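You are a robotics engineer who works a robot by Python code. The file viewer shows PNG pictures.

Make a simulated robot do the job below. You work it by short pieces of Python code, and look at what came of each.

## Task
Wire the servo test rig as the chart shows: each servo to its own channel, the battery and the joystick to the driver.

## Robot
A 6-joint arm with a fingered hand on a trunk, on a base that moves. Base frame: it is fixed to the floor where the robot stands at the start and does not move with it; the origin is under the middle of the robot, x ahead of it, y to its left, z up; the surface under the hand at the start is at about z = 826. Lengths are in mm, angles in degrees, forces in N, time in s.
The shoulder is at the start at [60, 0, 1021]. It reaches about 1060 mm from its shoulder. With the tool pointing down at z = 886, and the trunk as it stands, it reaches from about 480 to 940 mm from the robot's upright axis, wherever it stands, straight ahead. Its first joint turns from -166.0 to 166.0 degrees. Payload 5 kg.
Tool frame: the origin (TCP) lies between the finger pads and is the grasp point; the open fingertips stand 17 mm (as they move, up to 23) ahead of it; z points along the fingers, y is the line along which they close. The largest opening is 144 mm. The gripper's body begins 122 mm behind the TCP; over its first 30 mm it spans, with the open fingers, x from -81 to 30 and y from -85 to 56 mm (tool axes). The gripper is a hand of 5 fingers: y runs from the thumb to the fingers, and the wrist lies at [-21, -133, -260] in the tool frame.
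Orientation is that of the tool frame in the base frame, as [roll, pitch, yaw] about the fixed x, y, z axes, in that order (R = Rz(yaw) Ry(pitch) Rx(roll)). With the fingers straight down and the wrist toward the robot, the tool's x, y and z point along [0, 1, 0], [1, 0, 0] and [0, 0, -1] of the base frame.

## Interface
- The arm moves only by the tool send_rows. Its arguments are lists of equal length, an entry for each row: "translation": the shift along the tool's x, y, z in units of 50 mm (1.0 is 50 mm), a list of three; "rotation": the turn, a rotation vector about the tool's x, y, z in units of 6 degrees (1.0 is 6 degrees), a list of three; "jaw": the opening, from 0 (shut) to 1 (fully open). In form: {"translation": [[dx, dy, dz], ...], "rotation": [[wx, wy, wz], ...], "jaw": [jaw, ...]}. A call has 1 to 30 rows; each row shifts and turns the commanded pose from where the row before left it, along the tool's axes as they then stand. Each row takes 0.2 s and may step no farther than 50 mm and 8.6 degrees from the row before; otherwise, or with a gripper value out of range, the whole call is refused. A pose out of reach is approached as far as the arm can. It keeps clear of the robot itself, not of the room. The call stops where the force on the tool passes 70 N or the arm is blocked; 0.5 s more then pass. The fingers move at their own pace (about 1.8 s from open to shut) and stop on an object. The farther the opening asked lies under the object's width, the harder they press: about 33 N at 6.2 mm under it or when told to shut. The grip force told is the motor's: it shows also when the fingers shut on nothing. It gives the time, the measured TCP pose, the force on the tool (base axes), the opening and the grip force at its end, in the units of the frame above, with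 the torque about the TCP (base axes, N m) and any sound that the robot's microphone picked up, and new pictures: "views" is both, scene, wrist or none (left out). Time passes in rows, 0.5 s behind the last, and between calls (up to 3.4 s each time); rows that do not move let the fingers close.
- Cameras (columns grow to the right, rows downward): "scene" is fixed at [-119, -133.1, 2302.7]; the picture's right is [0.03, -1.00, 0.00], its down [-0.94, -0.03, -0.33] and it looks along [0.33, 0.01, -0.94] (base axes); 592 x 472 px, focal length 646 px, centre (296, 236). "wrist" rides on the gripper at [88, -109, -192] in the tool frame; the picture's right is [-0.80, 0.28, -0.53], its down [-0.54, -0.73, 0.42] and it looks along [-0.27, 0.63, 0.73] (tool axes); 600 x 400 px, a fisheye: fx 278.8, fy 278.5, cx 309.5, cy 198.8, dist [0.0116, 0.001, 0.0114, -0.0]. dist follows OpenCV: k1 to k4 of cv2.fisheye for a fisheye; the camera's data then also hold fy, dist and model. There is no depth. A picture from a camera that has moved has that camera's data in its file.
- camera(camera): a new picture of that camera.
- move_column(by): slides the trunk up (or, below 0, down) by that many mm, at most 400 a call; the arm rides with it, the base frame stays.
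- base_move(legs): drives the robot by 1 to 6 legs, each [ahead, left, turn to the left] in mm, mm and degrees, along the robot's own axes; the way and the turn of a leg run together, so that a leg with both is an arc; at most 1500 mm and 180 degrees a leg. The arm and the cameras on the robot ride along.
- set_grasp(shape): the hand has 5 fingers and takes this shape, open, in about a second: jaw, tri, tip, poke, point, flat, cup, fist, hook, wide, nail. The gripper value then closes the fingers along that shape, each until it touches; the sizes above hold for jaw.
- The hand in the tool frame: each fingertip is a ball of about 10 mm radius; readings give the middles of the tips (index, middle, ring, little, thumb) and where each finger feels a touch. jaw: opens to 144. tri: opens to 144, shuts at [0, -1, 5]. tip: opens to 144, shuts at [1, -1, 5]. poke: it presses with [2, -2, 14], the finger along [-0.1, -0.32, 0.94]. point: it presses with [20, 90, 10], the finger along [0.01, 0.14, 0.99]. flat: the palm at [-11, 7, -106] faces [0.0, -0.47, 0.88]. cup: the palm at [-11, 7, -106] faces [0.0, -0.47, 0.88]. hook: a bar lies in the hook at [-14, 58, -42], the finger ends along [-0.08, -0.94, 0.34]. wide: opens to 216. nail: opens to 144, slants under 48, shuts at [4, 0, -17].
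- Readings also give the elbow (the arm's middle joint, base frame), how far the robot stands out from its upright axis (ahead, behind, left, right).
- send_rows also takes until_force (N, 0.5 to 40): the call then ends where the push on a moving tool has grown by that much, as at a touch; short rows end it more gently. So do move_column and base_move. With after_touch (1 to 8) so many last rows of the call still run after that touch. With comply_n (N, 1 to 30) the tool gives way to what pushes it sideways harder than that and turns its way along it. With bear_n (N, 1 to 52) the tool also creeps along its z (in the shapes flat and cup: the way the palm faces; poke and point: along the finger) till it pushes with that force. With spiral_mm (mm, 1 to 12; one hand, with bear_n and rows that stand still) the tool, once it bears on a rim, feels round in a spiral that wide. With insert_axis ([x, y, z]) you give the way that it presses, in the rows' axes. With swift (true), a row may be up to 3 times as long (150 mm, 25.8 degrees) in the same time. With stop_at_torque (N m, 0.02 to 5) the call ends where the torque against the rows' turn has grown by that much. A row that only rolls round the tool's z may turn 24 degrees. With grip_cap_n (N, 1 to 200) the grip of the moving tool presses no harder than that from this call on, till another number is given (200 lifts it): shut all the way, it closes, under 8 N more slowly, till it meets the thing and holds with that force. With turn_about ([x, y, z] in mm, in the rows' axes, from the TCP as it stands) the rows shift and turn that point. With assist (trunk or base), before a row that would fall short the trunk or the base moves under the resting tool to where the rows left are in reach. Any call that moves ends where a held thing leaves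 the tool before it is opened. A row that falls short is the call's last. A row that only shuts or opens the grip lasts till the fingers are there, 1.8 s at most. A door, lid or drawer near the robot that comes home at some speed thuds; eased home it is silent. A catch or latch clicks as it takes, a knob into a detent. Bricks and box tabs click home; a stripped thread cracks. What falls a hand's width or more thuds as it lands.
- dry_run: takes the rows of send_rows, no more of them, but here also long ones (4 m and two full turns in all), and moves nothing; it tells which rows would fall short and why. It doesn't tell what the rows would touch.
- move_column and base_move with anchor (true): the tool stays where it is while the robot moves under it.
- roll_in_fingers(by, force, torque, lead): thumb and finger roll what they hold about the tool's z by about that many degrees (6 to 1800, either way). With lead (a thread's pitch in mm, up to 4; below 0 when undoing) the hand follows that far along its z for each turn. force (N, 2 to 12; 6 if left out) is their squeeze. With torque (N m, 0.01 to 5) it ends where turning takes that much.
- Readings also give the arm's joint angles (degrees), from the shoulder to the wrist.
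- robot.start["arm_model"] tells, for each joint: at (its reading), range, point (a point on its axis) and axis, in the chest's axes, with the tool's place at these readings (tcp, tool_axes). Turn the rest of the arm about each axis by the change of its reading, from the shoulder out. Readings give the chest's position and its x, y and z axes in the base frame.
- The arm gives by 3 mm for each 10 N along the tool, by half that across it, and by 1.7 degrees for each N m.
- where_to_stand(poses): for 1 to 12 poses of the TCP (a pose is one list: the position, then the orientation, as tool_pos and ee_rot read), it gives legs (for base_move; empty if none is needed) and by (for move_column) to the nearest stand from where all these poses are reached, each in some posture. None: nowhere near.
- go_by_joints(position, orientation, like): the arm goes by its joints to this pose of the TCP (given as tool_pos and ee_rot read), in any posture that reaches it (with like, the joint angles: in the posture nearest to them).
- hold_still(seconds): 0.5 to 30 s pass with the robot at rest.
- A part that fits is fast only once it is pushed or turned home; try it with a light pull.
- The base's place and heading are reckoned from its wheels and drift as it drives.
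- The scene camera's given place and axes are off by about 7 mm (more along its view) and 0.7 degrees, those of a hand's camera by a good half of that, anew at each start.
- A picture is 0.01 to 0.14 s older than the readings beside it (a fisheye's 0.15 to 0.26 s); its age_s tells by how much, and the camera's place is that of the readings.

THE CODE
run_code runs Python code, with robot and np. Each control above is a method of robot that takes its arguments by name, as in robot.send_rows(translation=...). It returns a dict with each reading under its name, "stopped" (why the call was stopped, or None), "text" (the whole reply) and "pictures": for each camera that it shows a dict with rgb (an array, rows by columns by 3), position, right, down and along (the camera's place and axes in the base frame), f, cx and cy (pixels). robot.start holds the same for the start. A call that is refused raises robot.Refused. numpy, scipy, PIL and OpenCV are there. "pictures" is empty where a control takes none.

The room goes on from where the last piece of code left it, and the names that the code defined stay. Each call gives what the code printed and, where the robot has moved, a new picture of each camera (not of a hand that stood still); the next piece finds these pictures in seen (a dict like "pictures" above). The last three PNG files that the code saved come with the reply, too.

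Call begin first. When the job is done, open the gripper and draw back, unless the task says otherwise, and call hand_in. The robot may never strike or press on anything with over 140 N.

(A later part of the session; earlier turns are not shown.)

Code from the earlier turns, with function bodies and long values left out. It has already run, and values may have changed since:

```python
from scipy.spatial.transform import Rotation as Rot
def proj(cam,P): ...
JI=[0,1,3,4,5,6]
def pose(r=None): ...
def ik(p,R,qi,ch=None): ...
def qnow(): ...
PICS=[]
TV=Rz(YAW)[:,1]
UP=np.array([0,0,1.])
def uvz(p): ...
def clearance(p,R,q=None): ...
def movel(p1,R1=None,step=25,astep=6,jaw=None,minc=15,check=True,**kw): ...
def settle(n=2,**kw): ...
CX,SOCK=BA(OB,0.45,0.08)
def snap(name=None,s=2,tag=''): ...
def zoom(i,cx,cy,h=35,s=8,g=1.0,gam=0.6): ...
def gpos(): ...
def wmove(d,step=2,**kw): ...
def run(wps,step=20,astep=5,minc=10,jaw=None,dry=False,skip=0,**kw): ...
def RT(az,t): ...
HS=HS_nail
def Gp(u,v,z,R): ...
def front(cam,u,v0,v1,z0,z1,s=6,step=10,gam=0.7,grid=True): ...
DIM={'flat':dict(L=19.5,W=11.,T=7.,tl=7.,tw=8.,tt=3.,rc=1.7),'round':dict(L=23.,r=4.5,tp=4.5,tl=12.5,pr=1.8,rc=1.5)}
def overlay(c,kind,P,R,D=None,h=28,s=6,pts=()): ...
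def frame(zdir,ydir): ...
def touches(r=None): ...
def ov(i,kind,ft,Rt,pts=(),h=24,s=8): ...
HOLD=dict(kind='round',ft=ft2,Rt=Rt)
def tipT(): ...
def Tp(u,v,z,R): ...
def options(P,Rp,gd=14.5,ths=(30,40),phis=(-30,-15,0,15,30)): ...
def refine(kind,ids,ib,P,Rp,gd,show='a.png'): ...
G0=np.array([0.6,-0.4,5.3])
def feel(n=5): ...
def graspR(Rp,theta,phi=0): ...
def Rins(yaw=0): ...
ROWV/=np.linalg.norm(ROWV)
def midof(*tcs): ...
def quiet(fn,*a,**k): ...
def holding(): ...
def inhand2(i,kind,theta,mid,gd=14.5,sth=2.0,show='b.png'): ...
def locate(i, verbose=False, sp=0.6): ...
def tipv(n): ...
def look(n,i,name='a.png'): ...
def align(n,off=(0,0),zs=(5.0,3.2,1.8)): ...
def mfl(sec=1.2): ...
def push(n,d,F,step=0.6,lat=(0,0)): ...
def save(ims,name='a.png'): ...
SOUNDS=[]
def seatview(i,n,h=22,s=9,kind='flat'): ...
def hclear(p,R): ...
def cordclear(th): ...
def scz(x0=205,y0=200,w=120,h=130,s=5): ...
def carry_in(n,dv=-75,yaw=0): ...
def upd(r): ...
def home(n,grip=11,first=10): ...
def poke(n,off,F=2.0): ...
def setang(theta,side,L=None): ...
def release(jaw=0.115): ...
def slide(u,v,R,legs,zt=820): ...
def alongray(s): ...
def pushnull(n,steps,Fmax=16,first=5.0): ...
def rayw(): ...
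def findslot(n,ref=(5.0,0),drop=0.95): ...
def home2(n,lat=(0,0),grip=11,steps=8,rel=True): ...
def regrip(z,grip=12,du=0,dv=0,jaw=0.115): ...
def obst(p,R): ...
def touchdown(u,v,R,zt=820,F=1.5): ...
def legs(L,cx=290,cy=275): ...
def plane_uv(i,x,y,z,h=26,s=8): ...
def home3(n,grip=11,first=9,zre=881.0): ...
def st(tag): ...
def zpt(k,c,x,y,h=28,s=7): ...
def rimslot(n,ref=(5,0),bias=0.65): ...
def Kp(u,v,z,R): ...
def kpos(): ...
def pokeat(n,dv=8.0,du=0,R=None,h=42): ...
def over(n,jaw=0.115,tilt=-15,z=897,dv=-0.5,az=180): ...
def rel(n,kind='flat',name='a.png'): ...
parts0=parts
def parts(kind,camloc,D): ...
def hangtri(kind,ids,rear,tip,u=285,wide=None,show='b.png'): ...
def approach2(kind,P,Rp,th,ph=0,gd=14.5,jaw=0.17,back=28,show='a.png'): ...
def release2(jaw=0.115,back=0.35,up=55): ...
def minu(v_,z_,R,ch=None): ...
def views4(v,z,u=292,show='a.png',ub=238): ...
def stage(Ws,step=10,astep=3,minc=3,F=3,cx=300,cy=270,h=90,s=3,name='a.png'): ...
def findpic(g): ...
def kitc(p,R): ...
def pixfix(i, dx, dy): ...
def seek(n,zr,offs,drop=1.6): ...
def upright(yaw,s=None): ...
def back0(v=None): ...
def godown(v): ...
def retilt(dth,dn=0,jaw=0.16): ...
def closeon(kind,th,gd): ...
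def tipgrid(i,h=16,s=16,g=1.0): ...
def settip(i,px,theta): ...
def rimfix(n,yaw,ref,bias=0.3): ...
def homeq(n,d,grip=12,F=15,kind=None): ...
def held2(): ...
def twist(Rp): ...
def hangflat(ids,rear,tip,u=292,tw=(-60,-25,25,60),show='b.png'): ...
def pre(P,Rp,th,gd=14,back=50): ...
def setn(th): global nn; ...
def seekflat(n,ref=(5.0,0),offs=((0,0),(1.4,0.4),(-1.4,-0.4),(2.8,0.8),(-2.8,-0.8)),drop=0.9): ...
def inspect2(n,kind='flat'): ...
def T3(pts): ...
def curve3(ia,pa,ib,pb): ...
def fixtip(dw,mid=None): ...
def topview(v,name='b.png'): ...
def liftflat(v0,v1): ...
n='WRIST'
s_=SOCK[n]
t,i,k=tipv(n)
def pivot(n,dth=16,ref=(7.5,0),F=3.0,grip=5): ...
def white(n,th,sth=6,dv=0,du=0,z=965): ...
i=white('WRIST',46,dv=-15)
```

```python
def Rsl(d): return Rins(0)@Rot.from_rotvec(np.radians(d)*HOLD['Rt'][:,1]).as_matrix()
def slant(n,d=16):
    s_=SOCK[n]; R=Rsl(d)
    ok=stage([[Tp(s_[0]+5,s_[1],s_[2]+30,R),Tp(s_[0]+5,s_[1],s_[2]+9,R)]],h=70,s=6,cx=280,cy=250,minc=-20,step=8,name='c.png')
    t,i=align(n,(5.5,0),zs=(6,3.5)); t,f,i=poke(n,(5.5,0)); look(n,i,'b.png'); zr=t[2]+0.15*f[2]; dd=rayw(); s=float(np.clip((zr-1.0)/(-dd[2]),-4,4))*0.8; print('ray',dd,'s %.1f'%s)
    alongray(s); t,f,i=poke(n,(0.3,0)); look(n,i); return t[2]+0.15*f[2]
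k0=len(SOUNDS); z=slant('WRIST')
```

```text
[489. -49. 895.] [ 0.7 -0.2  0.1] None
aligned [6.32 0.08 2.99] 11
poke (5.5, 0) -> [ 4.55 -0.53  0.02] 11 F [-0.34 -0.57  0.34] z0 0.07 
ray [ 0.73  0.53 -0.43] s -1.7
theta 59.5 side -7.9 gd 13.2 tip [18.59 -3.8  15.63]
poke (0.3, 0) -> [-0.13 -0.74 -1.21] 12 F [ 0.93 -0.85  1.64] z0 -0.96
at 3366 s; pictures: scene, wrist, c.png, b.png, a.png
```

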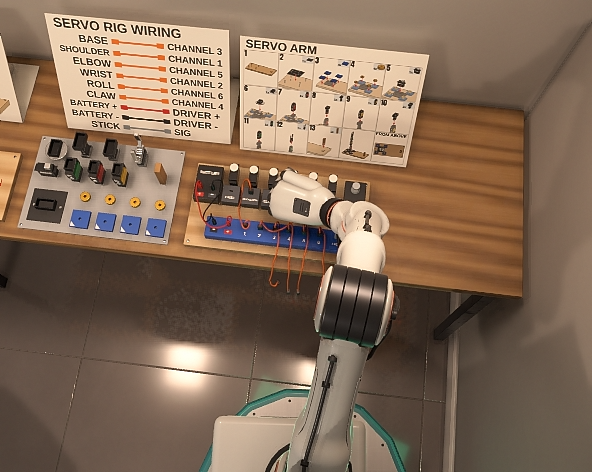

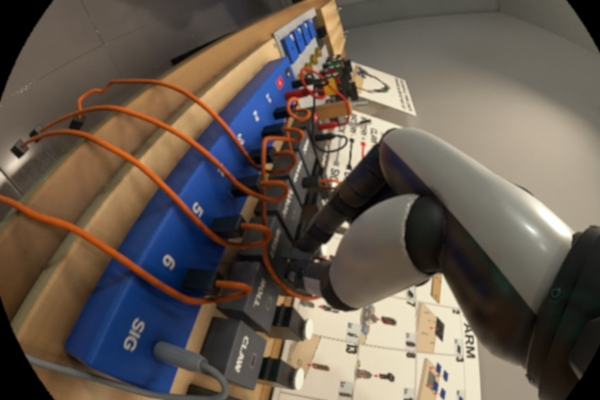

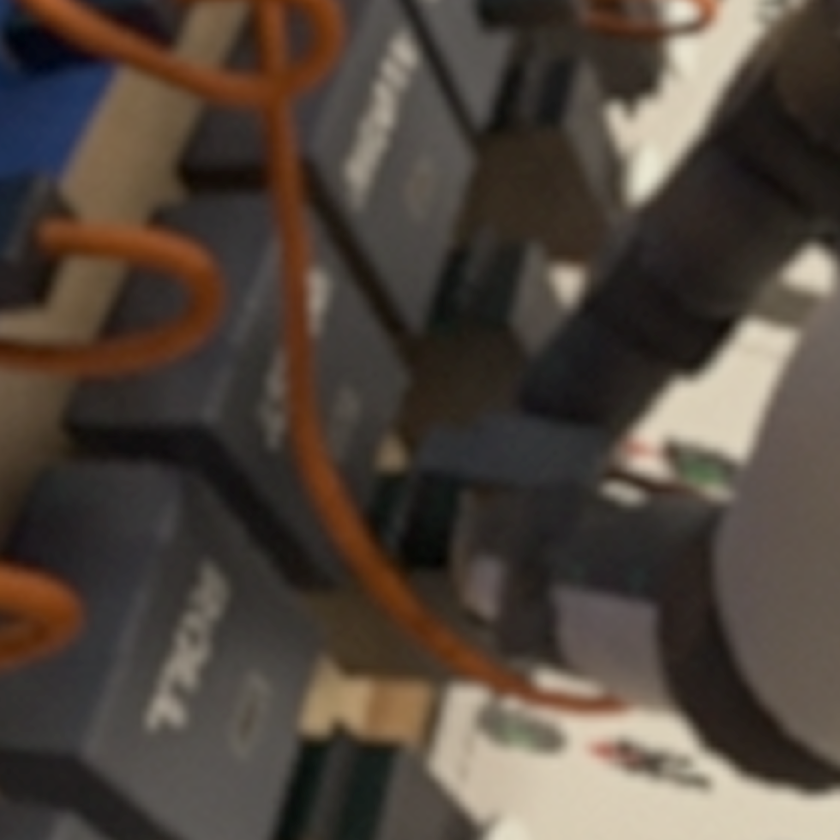

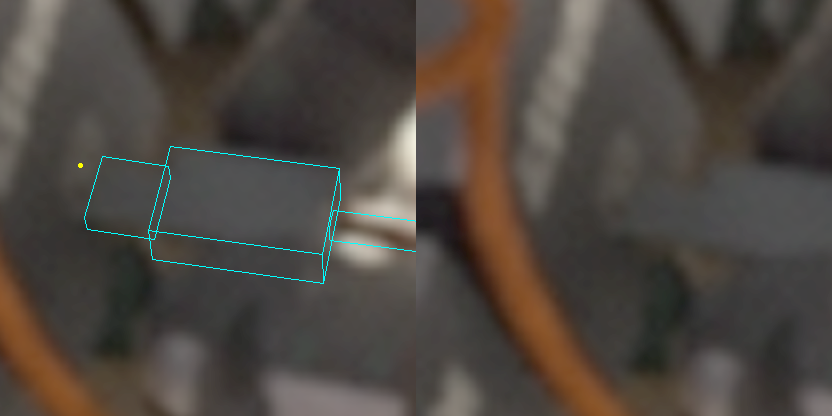

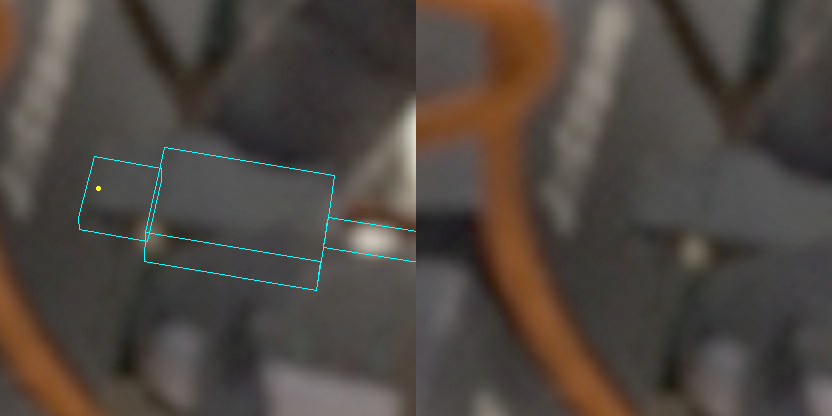

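```python
def standup(n,maxsteps=7):
    ims=[]
    for k in range(maxsteps):
        f=mfl(0.6); i=snap(); d,kk=locate(i); p,R=PICS[i]['pose']; m=uvz(p+R@HOLD['mid'])+d-SOCK[n]; print(m.round(1),f.round(1),touches()[0],touches()[4]); ims.append(zoom(i,292,256,20,8))
        if m[0]<0.3 or not holding(): break
        quiet(wmove,[-min(2.0,m[0]+0.2),float(np.clip(-m[1]*0.4,-.6,.6)),float(np.clip((f[2]-2.6)*0.3,-.6,.6))+0.1],step=0.7)
    save(ims[-6:]); return m
m=standup('WRIST')
```

```text
[ 7.3 -0.1 18.2] [ 0.7 -0.7  1.6] [1.1, 6.1, 5.1] [-0.1, -5.8, 4.2]
[ 6.4 -0.8 18.2] [0.9 0.3 2.9] [1.3, 6.2, 4.7] [0.3, -6.0, 3.7]
[ 3.1  0.1 18.9] [ 1.3 -1.2  2.4] [1.7, 5.7, 5.4] [1.0, -5.9, 4.6]
[ 0.5 -0.3 19. ] [ 1.4 -1.2  1.7] [0.8, 6.2, 4.6] [0.6, -5.9, 5.9]
[ 0.8 -0.4 18.7] [ 1.5 -0.9  2.7] [1.5, 5.7, 5.2] [0.5, -6.4, 4.7]
[-0.  -0.  18.8] [ 1.7 -1.6  2.8] [2.5, 6.0, 5.3] [0.8, -5.3, 5.0]
at 3373 s; pictures: scene, wrist, a.png
```

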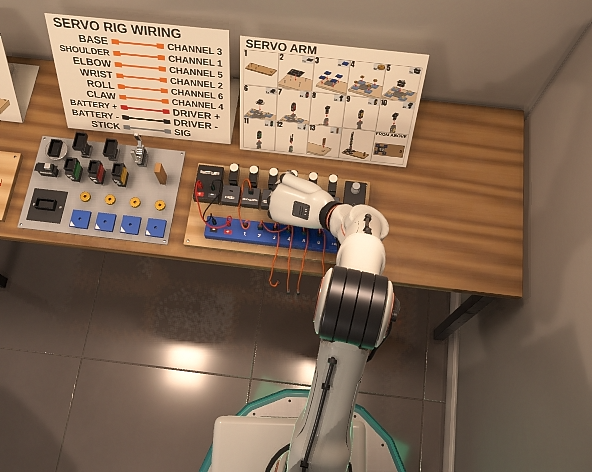

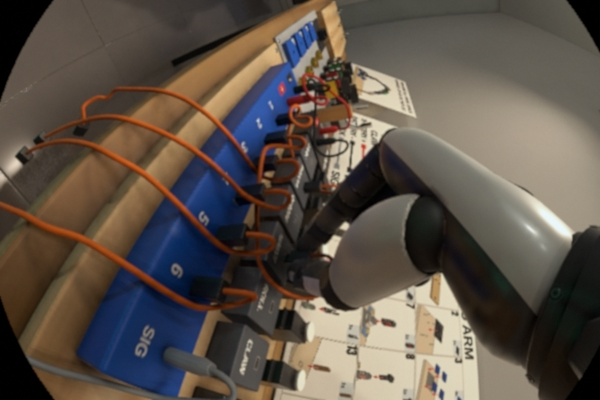

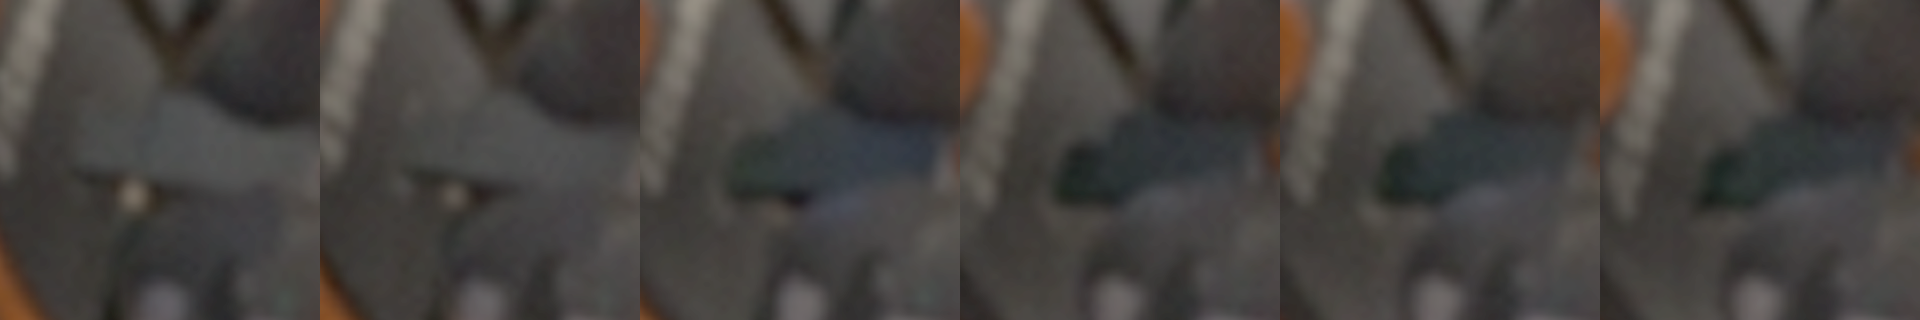

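```python
def setvert():
    p,R=pose(); L=np.linalg.norm(tipT()-HOLD['mid']); tip=HOLD['mid']+R.T@(-UP)*L; fixtip(uvz(R@(tip-tipT())))
setvert(); n='WRIST'; settle(1,jaw=0,grip_cap_n=11); t,f,i=push(n,4.5,9,step=1.0,lat=(0.4,-0.4)); look(n,i); print(gpos())
```

```text
theta 38.4 side -7.2 gd 13.2 tip [13.66 -3.57 21.34]
push 4.5 9 -> [ 0.39 -0.38 -3.84] 11 F [ 0.89 -1.62  6.73] free [0.9, 7.4, 4.4] [0.9, -4.6, 5.4]
[474.28 -49.98 880.16]
at 3375 s; pictures: scene, wrist, a.png
```

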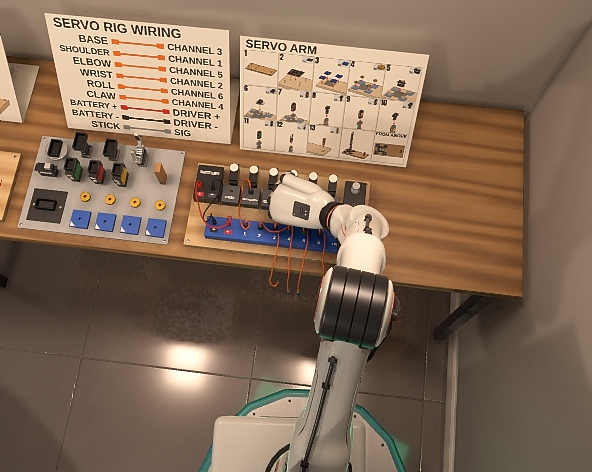

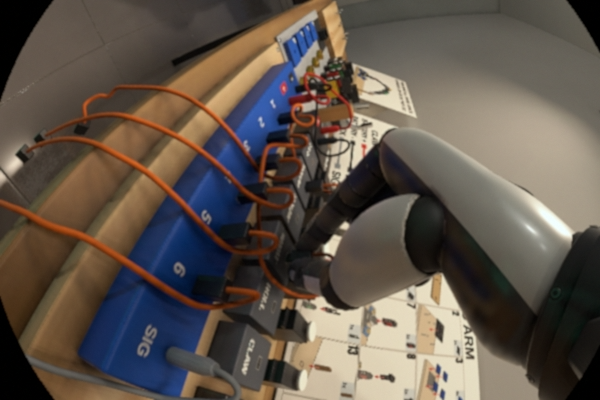

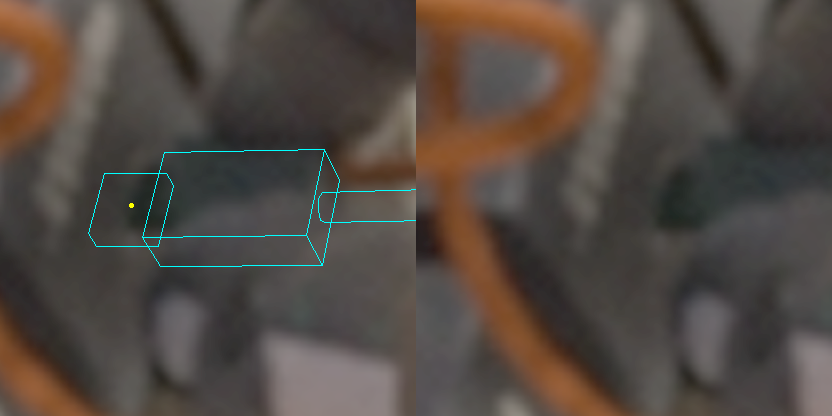

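```python
t,f,i=push(n,6.0,10,step=1.5,lat=(0.3,-1.6)); look(n,i); print(SOUNDS[k0:],gpos())
```

```text
push 6.0 10 -> [ 0.7  -1.75 -7.42] 9 F [ 1.12 -0.09 11.12] free [1.2, 7.5, 4.8] [1.1, -7.2, 7.3]
[] [473.92 -51.42 877.57]
at 3378 s; pictures: scene, wrist, a.png
```

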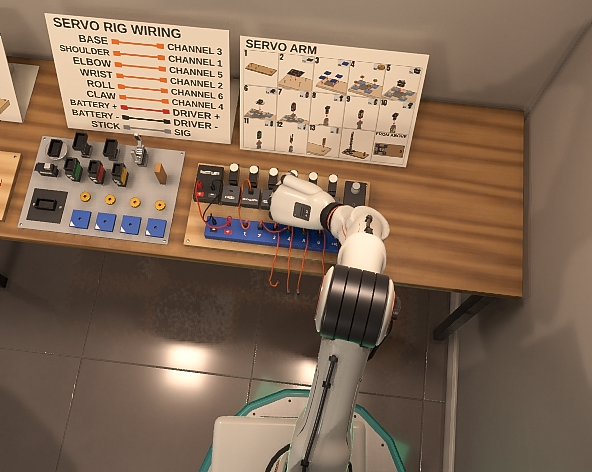

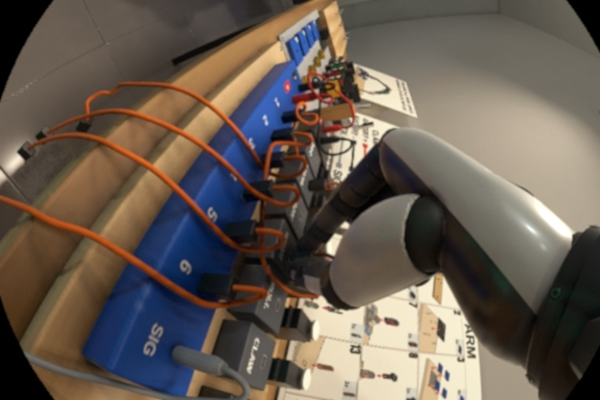

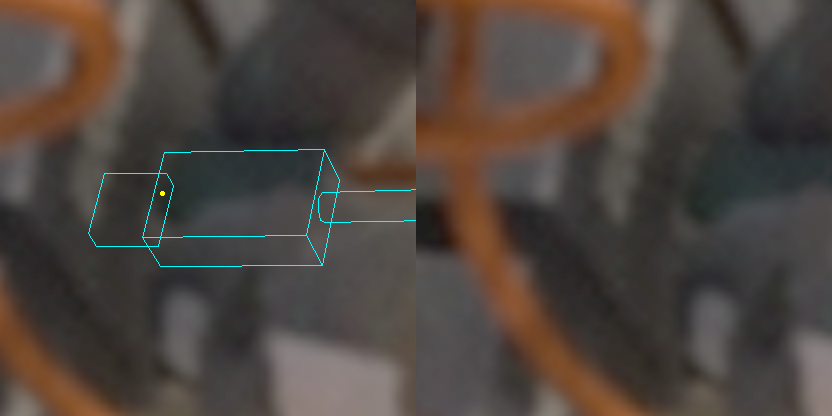

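```python
t,f,i=push(n,3.5,7,step=1.75,lat=(0.4,0)); look(n,i); print(SOUNDS[k0:],gpos())
```

```text
push 3.5 7 -> [ 0.76 -1.94 -8.36] 8 F [ 0.32 -0.32 16.54] free [1.0, 8.8, 5.3] [0.4, -10.0, 9.8]
[] [473.48 -51.76 876.69]
at 3379 s; pictures: scene, wrist, a.png
```

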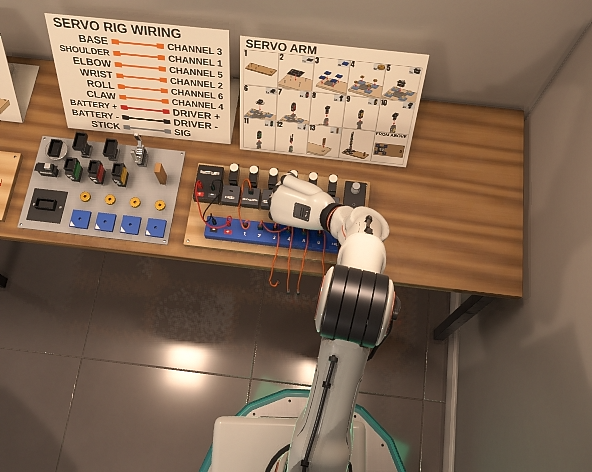

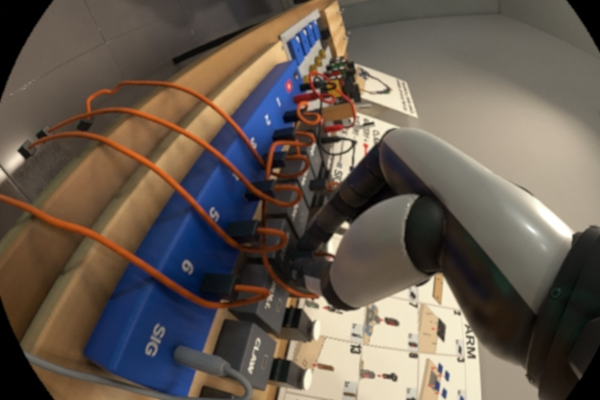

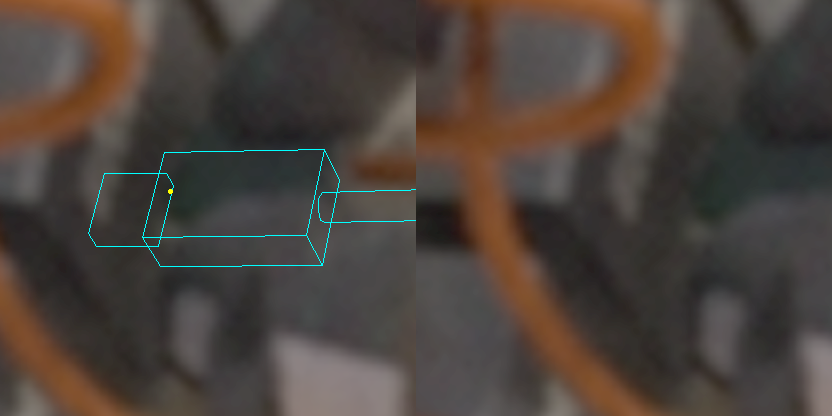

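```python
ia=regrip(882.5,grip=12,dv=0.8,jaw=0.115); ib=snap()
ims=[]
for i in (ia,ib):
    Pn,k=seatview(i,n); ims+=[overlay(PICS[i],'flat',Pn,frame(-UP,ROWV),h=22,s=10)]; c=np.round(proj(PICS[i],Pn+[0,0,6])).astype(int); ims.append(zoom(i,c[0],c[1],22,10,g=1.6))
save(ims,'b.png'); rel(n)
```

```text
touch [ 1.    5.73  4.73 -0.13 -6.13  4.93] tips [  1.4  13.2   4.8   0.2 -14.6   4.5] rel [-0.4  -7.47 -0.07 -0.33  8.47  0.43] w 7.3 g 12.2
[473.39 -50.27 882.96] [ 0.35 -0.32  0.2 ]
rel [ 0.46 -0.6  19.22] 12 w 7.3
at 3390 s; pictures: scene, wrist, b.png, a.png
```

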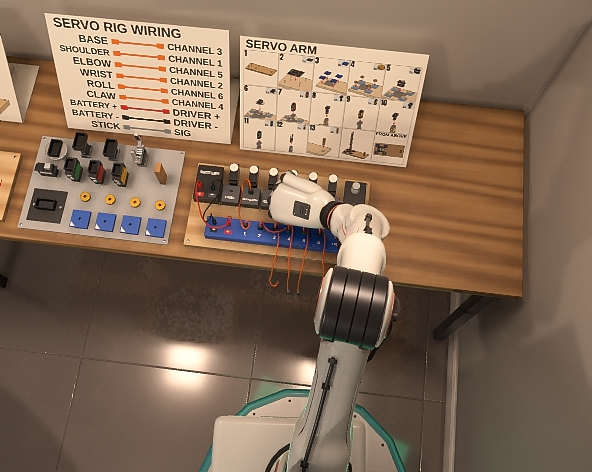

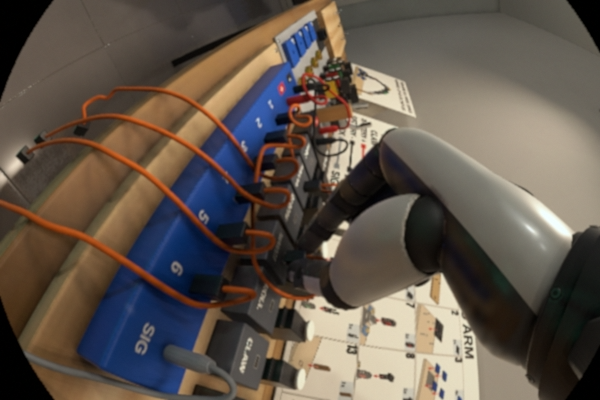

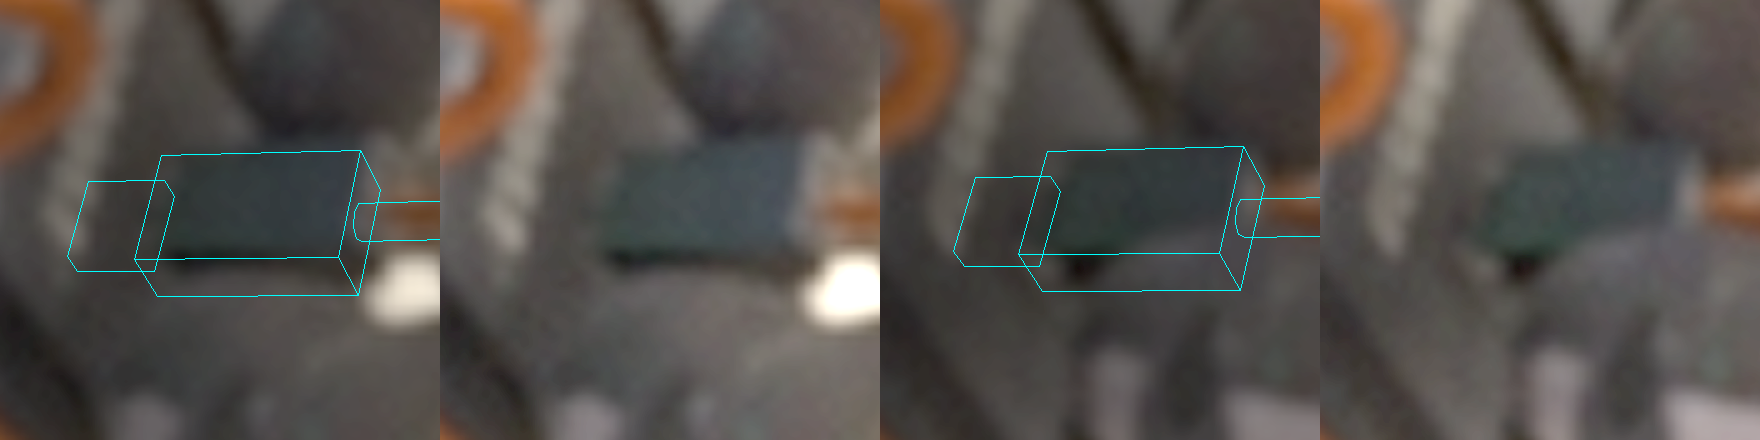

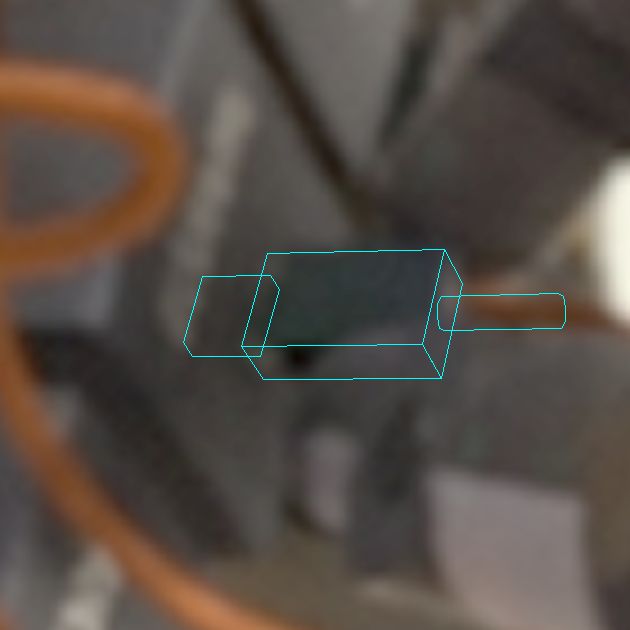

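```python
r=wmove([0,0,-8],step=1.6,until_force=17); st('push'); rel(n)
```

```text
>> heard: snap
push [475.83 -50.34 879.87] [-0.88 -0.69  7.42] [0.6, 6.2, 5.0] [-0.7, -6.1, 5.1] [(3391.7, 'heard: snap')]
rel [ 1.75 -0.21 15.47] 10 w 8.0
at 3392 s; pictures: scene, wrist, a.png
```

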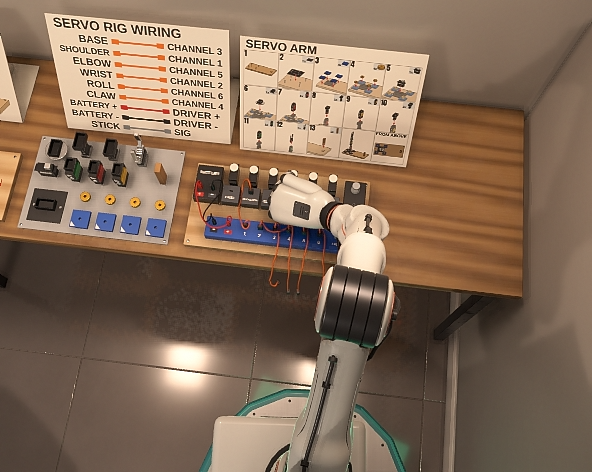

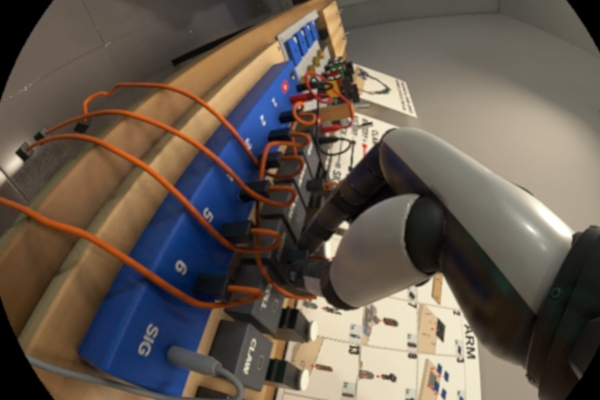

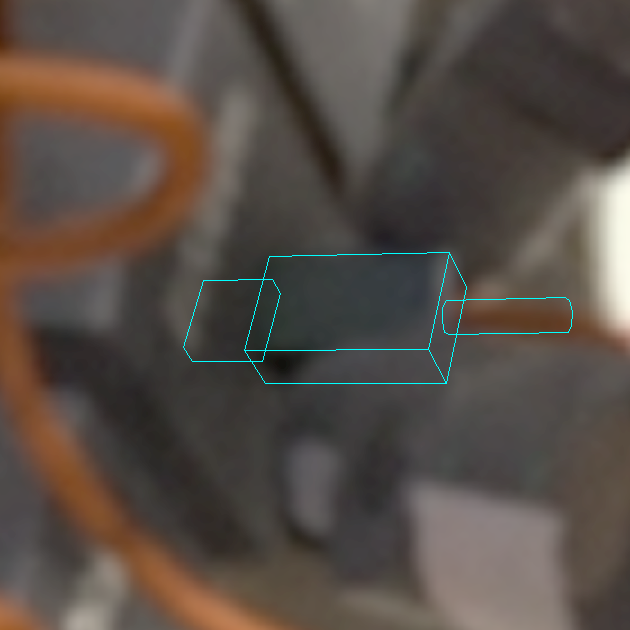

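```python
ok=release2(jaw=0.125,back=0.8,up=40); print(ok,SOUNDS[k0:])
if ok:
    topview(-20); godown(45); ids=views4(-35,722,u=290)
```

```text
True [(3391.7, 'heard: snap')]
at 3413 s; pictures: scene, wrist, b.png, a.png
```

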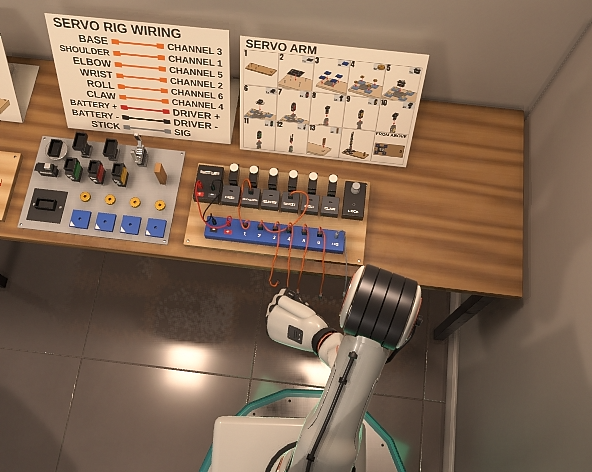

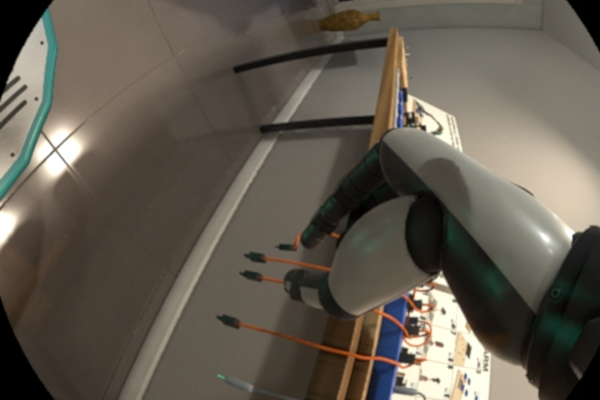

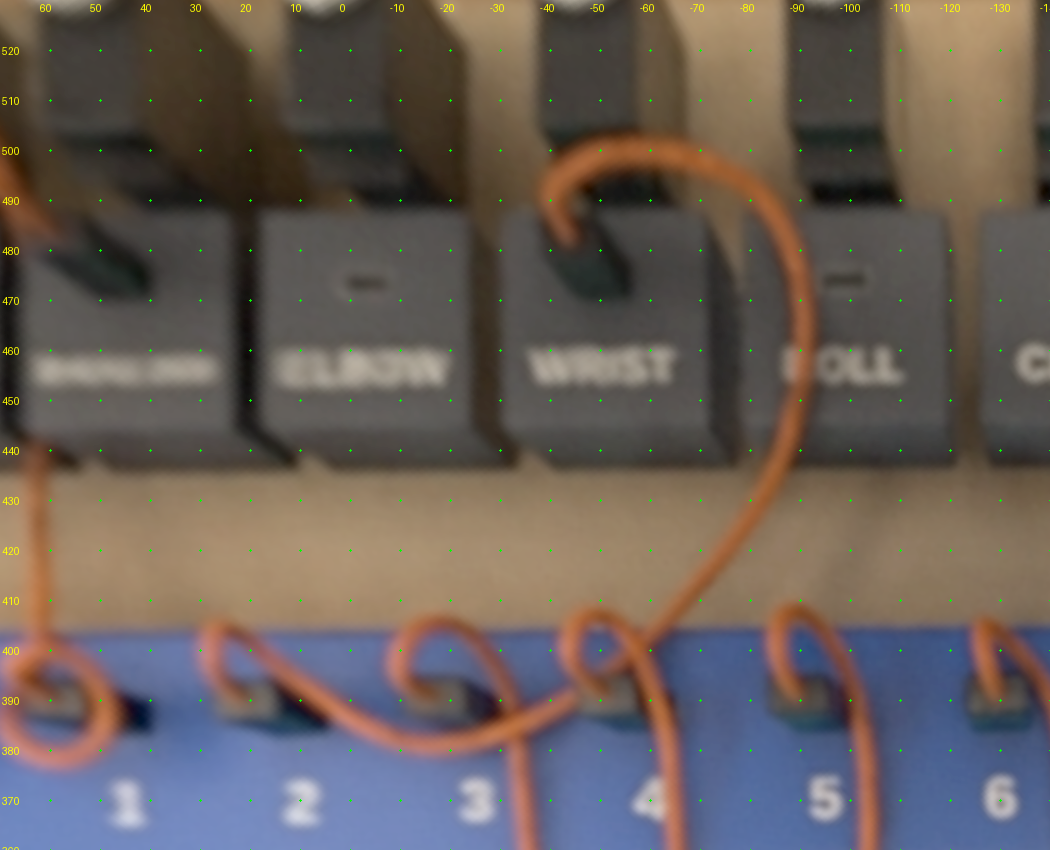

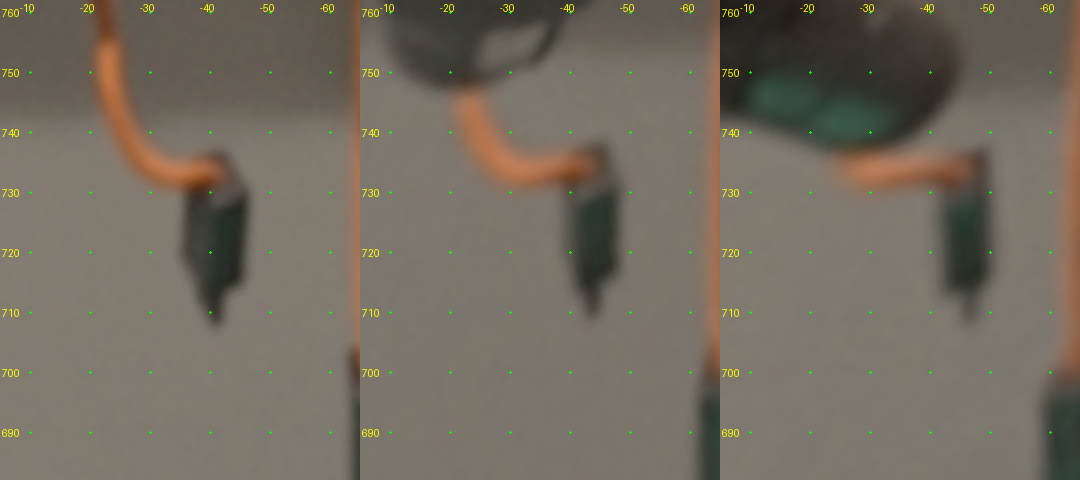

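```python
P,Rp=hangflat(ids,[(-41.5,733),(-44,734),(-46.5,733.5)],[(-40.5,709.5),(-43.5,710.5),(-46.5,710)],u=290,tw=(-75,-55,-35,70))
options(P,Rp,gd=14,ths=(50,65),phis=(0,-15,-30,-90))
```

```text
rear [300.06 -40.21 727.84] [0.2, 0.1, 0.1] tip [302.12 -38.92 702.02] [0.2, 0.1, 0.1] len 25.9
-75 front [302.71 -38.48 709.64] axis [ 0.21  0.09 -0.97] wide [0.81 0.55 0.22] twist -56 err 8.84
-55 front [302.72 -38.48 709.64] axis [ 0.21  0.09 -0.97] wide [0.81 0.55 0.22] twist -56 err 8.84
-35 front [302.72 -38.48 709.64] axis [ 0.21  0.09 -0.97] wide [0.81 0.55 0.22] twist -56 err 8.84
70 front [293.86 -41.44 711.55] axis [-0.09 -0.09 -0.99] wide [-0.96  0.27  0.06] twist 74 err 9.80
50 0 z [ 0.61 -0.54 -0.57] q [ -38.   71.  126.   80. -103.   -7.] e 0 0 (-10, 10) (577, 1)
50 -15 z [ 0.75 -0.4  -0.53] q [ -28.   74.  129.   67. -120.   -4.] e 0 0 (-5, 10) (532, 18)
50 -30 z [ 0.84 -0.22 -0.5 ] q [ -12.   76.  131.   44. -130.  -13.] e 0 0 (7, 10) (469, 18)
50 -90 z [ 0.71  0.53 -0.46] q [ 24.  68. 113. -70. -84. -48.] e 0 0 (34, 13) (290, 18)
65 0 z [ 0.65 -0.68 -0.35] q [ -45.   79.  115.   98. -112.  -13.] e 0 0 (-3, 10) (577, 1)
65 -15 z [ 0.81 -0.51 -0.3 ] q [ -37.   83.  120.   89. -131.   -2.] e 0 0 (5, 10) (562, 18)
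65 -30 z [ 0.92 -0.31 -0.26] q [ -21.   87.  123.   78. -157.    4.] e 0 0 (19, 10) (491, 18)
65 -90 z [ 0.78  0.59 -0.21] q [ 27.  78. 106. -66. -98. -56.] e 0 0 (42, 5) (274, 18)
at 3413 s; pictures: b.png
```

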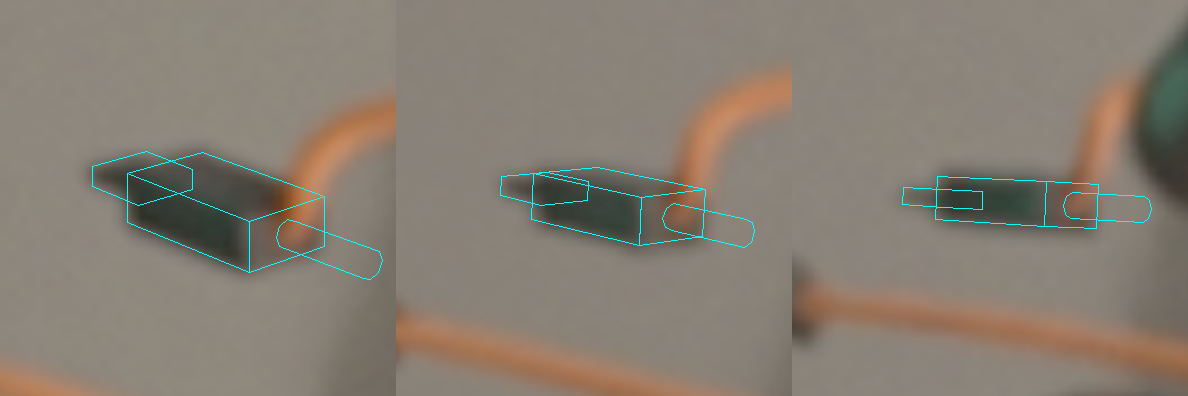

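```python
DIM['face']=dict(L=19.0,W=6.0,T=11.3,tl=7.6,tw=2.5,tt=8.2,rc=1.7)
def parts(kind,camloc,D): return parts0('flat' if kind in('flat','face') else 'round',camloc,D)
def toface(Rp):
    Rf=Rp@Rot.from_euler('z',90,degrees=True).as_matrix()
    return Rf if Rf[:,1]@TV>0 else Rf@np.diag([-1,-1,1])
P3,Rf3=P,toface(Rp); print(twist(Rf3),uvz(Rf3[:,1]))
save([front(i,290,-110,-10,660,800,5) for i in ids],'a.png')
```

```text
33.66170927424628 [-0.55  0.83 -0.04]
at 3413 s; pictures: a.png
```

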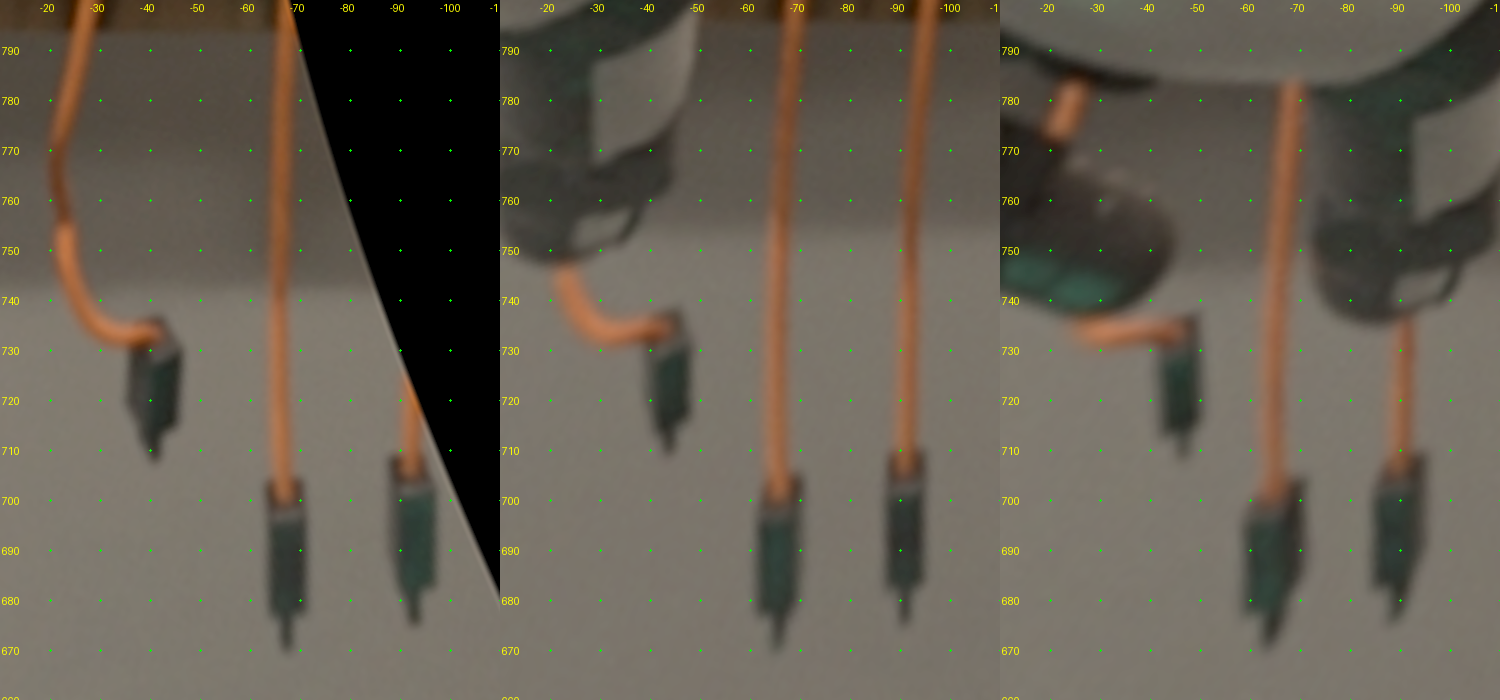

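```python
def poly(pts,n=12):
    pts=np.array(pts,float); return np.concatenate([np.linspace(a,b,n) for a,b in zip(pts[:-1],pts[1:])])
CORD={'3':poly([(300,-40,729),(291,-32,733),(288,-23,748),(290,-21,765),(303,-28,815)]),'4':poly([(283,-66,676),(285,-66,760),(300,-68,820)]),'5':poly([(284,-91,680),(286,-92,760),(300,-97,820)])}
def cordc(p,R):
    Q=uvz(HS[:,:3]@R.T+p); out={}
    for k,C in CORD.items():
        d=np.linalg.norm(Q[:,None]-C[None],axis=2).min(1)-HS[:,3]-1.7; out[k]=(round(d.min()),int(d.argmin()))
    return out
for th in (40,45):
  for ph in (0,10,20,30):
    R=graspR(Rf3,th,ph); g=P3-Rf3[:,2]*12.5; p=g-R@G0; q,e=ik(p,R,qnow()); print(th,ph,uvz(R[:,2]),q[JI].round(),round(e),clearance(p,R,q)['table'],cordc(p,R))
```

```text
40 0 [ 0.64  0.48 -0.6 ] [ 21.  63. 115. -74. -75. -39.] 0 (23, 15) {'3': (2, 0), '4': (9, 11), '5': (5, 5)}
40 10 [ 0.7   0.38 -0.6 ] [ 20.  64. 120. -61. -77. -43.] 0 (24, 15) {'3': (2, 0), '4': (6, 5), '5': (0, 5)}
40 20 [ 0.75  0.28 -0.6 ] [ 19.  65. 124. -47. -82. -45.] 0 (25, 13) {'3': (3, 0), '4': (3, 5), '5': (-2, 5)}
40 30 [ 0.78  0.17 -0.6 ] [ 16.  66. 128. -32. -89. -44.] 0 (20, 12) {'3': (4, 0), '4': (1, 5), '5': (2, 5)}
45 0 [ 0.68  0.51 -0.53] [ 22.  66. 114. -72. -79. -44.] 0 (29, 13) {'3': (2, 0), '4': (9, 11), '5': (4, 5)}
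45 10 [ 0.75  0.41 -0.53] [ 22.  66. 119. -59. -82. -47.] 0 (30, 13) {'3': (2, 0), '4': (6, 5), '5': (-1, 5)}
45 20 [ 0.8   0.29 -0.53] [ 20.  68. 123. -45. -88. -49.] 0 (30, 13) {'3': (3, 0), '4': (3, 5), '5': (-2, 5)}
45 30 [ 0.83  0.17 -0.53] [ 16.  69. 127. -28. -96. -47.] 0 (26, 12) {'3': (4, 0), '4': (2, 5), '5': (2, 5)}
at 3413 s; pictures: none, as the robot has not moved
```

```python
TH=43; setn(TH); GD=13; R=graspR(Rf3,TH,30); g=uvz(P3-Rf3[:,2]*GD); print(g)
run([Gp(g[0]-60,g[1]+8,g[2],R)],minc=5,jaw=0.14); settle(3); ia=snap()
run([Gp(g[0]-32,g[1]+6,g[2]-8,R)],minc=3,step=8); settle(2); ib=snap()
run([Gp(g[0]-12,g[1]+3,g[2]-6,R)],minc=3,step=4); settle(3); ic=snap()
save([overlay(PICS[i],'face',P3,Rf3,h=45,s=6) for i in (ia,ib,ic)])
```

```text
[300.01 -39.61 722.31]
at 3419 s; pictures: scene, wrist, a.png
```

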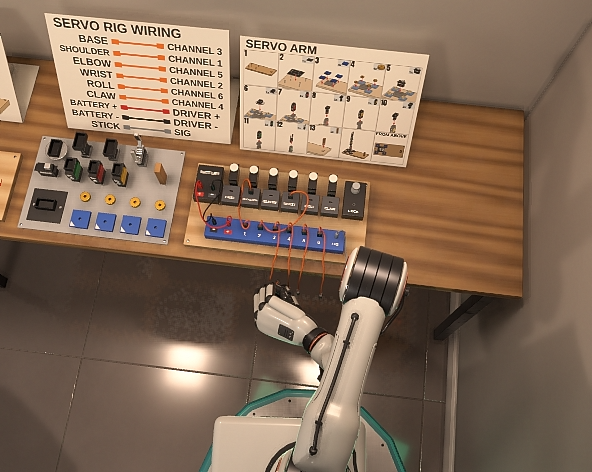

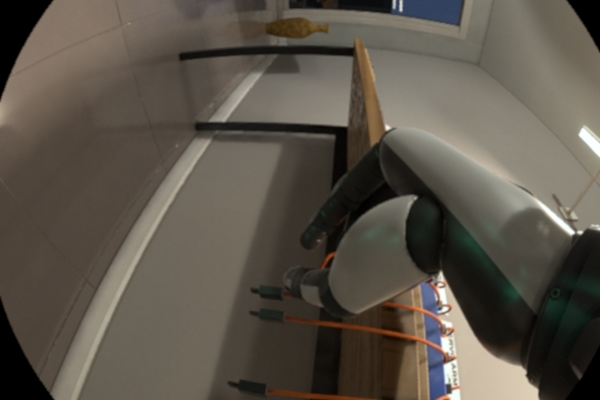

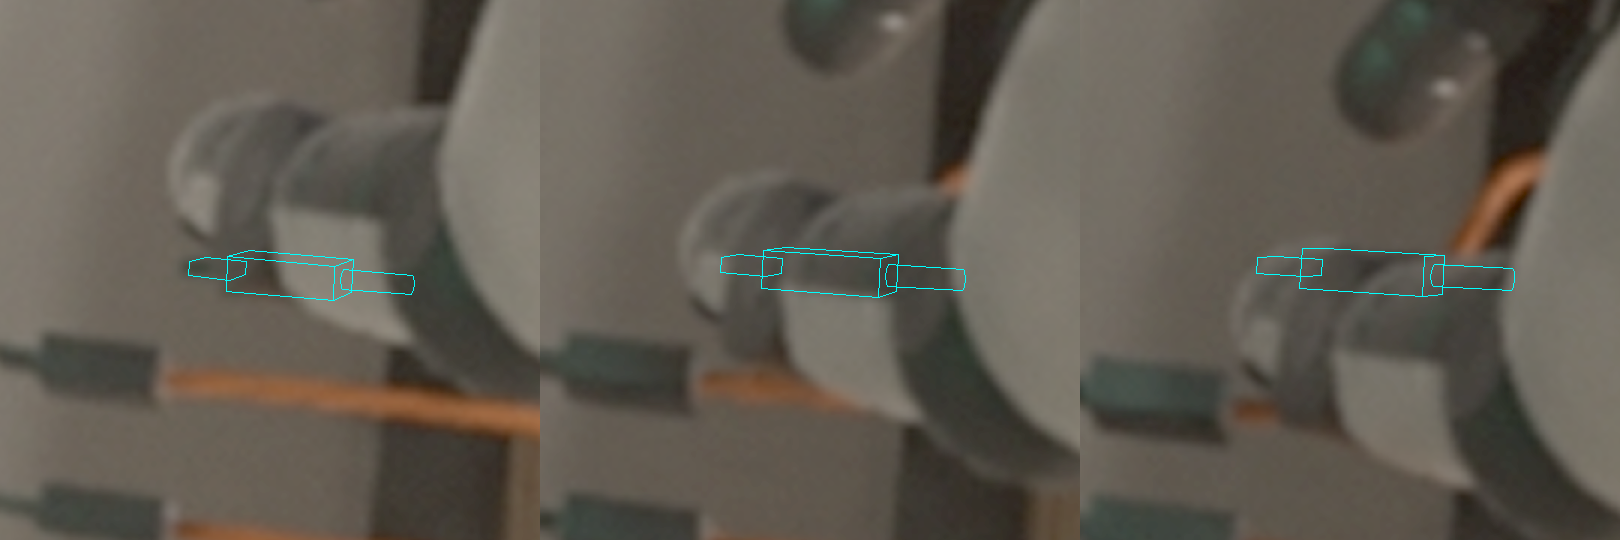

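```python
R2=graspR(Rf3,TH,22)
run([Gp(g[0]-3,g[1]+0.5,g[2]-2,R),Gp(*g,R2)],minc=3,step=3,astep=2); settle(5); ib=snap()
save([overlay(PICS[ib],'face',P3,Rf3,h=30,s=9),zoom(ib,297,260,30,9)]); print(touches())
```

```text
None
at 3423 s; pictures: scene, wrist, a.png
```

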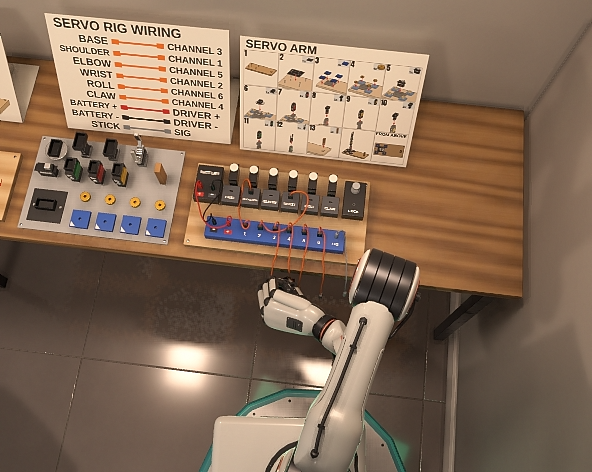

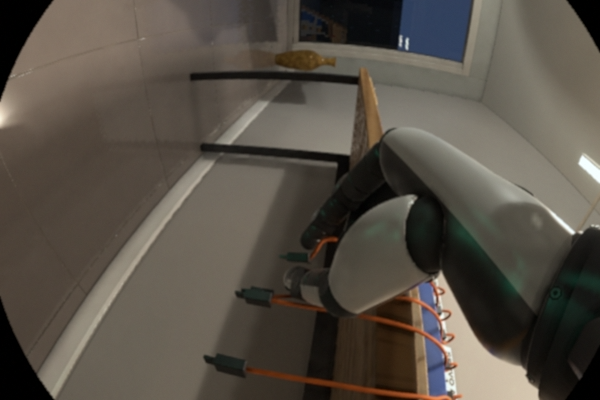

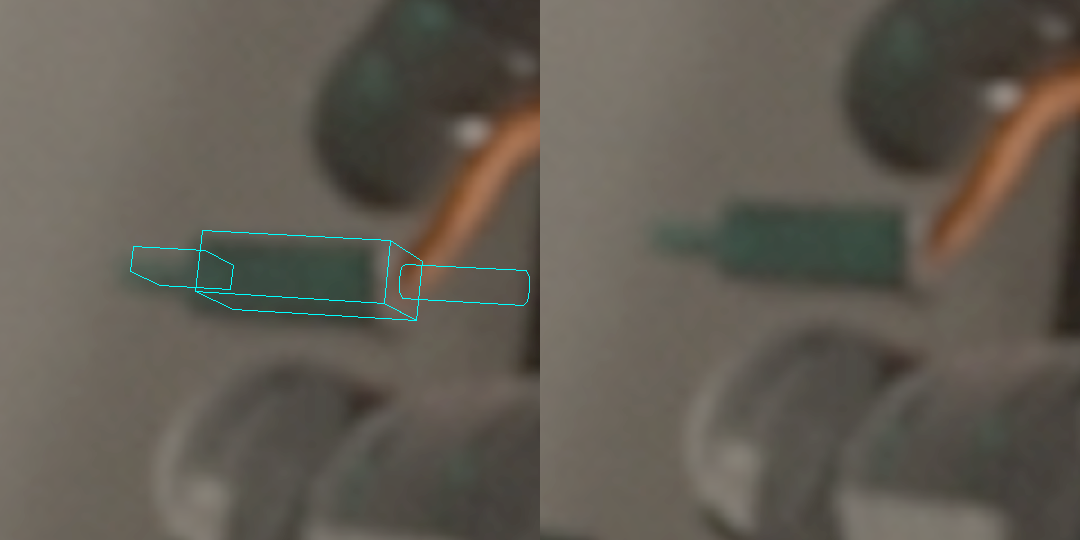

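```python
P3,Rf3,ft,Rt,off=refine('face',ids,ib,P3,Rf3,GD,show='b.png')
settle(7,jaw=0,grip_cap_n=6); tc=feel(4); i=snap(); print(mfl(0.5))
save([zoom(ib,297,260,26,10),zoom(i,297,260,26,10)])
```

```text
front [303.44 -38.66 709.11] axis [ 0.24  0.1  -0.97] wide [-0.51  0.86 -0.04] err 8.0
grip point off [ 1.85 -0.17 -0.91] axis [ 0.66 -0.11  0.75] wide [ 0.32  0.94 -0.15] err 4.4
touch [ 2.08  1.85  6.    1.07 -6.2   4.45] tips [  1.4   9.1   6.3   0.2 -13.6   4.7] rel [ 0.68 -7.25 -0.3   0.88  7.4  -0.25] w 0.2 g 6.2
[-0.18  0.16  0.22]
at 3428 s; pictures: scene, wrist, b.png, a.png
```

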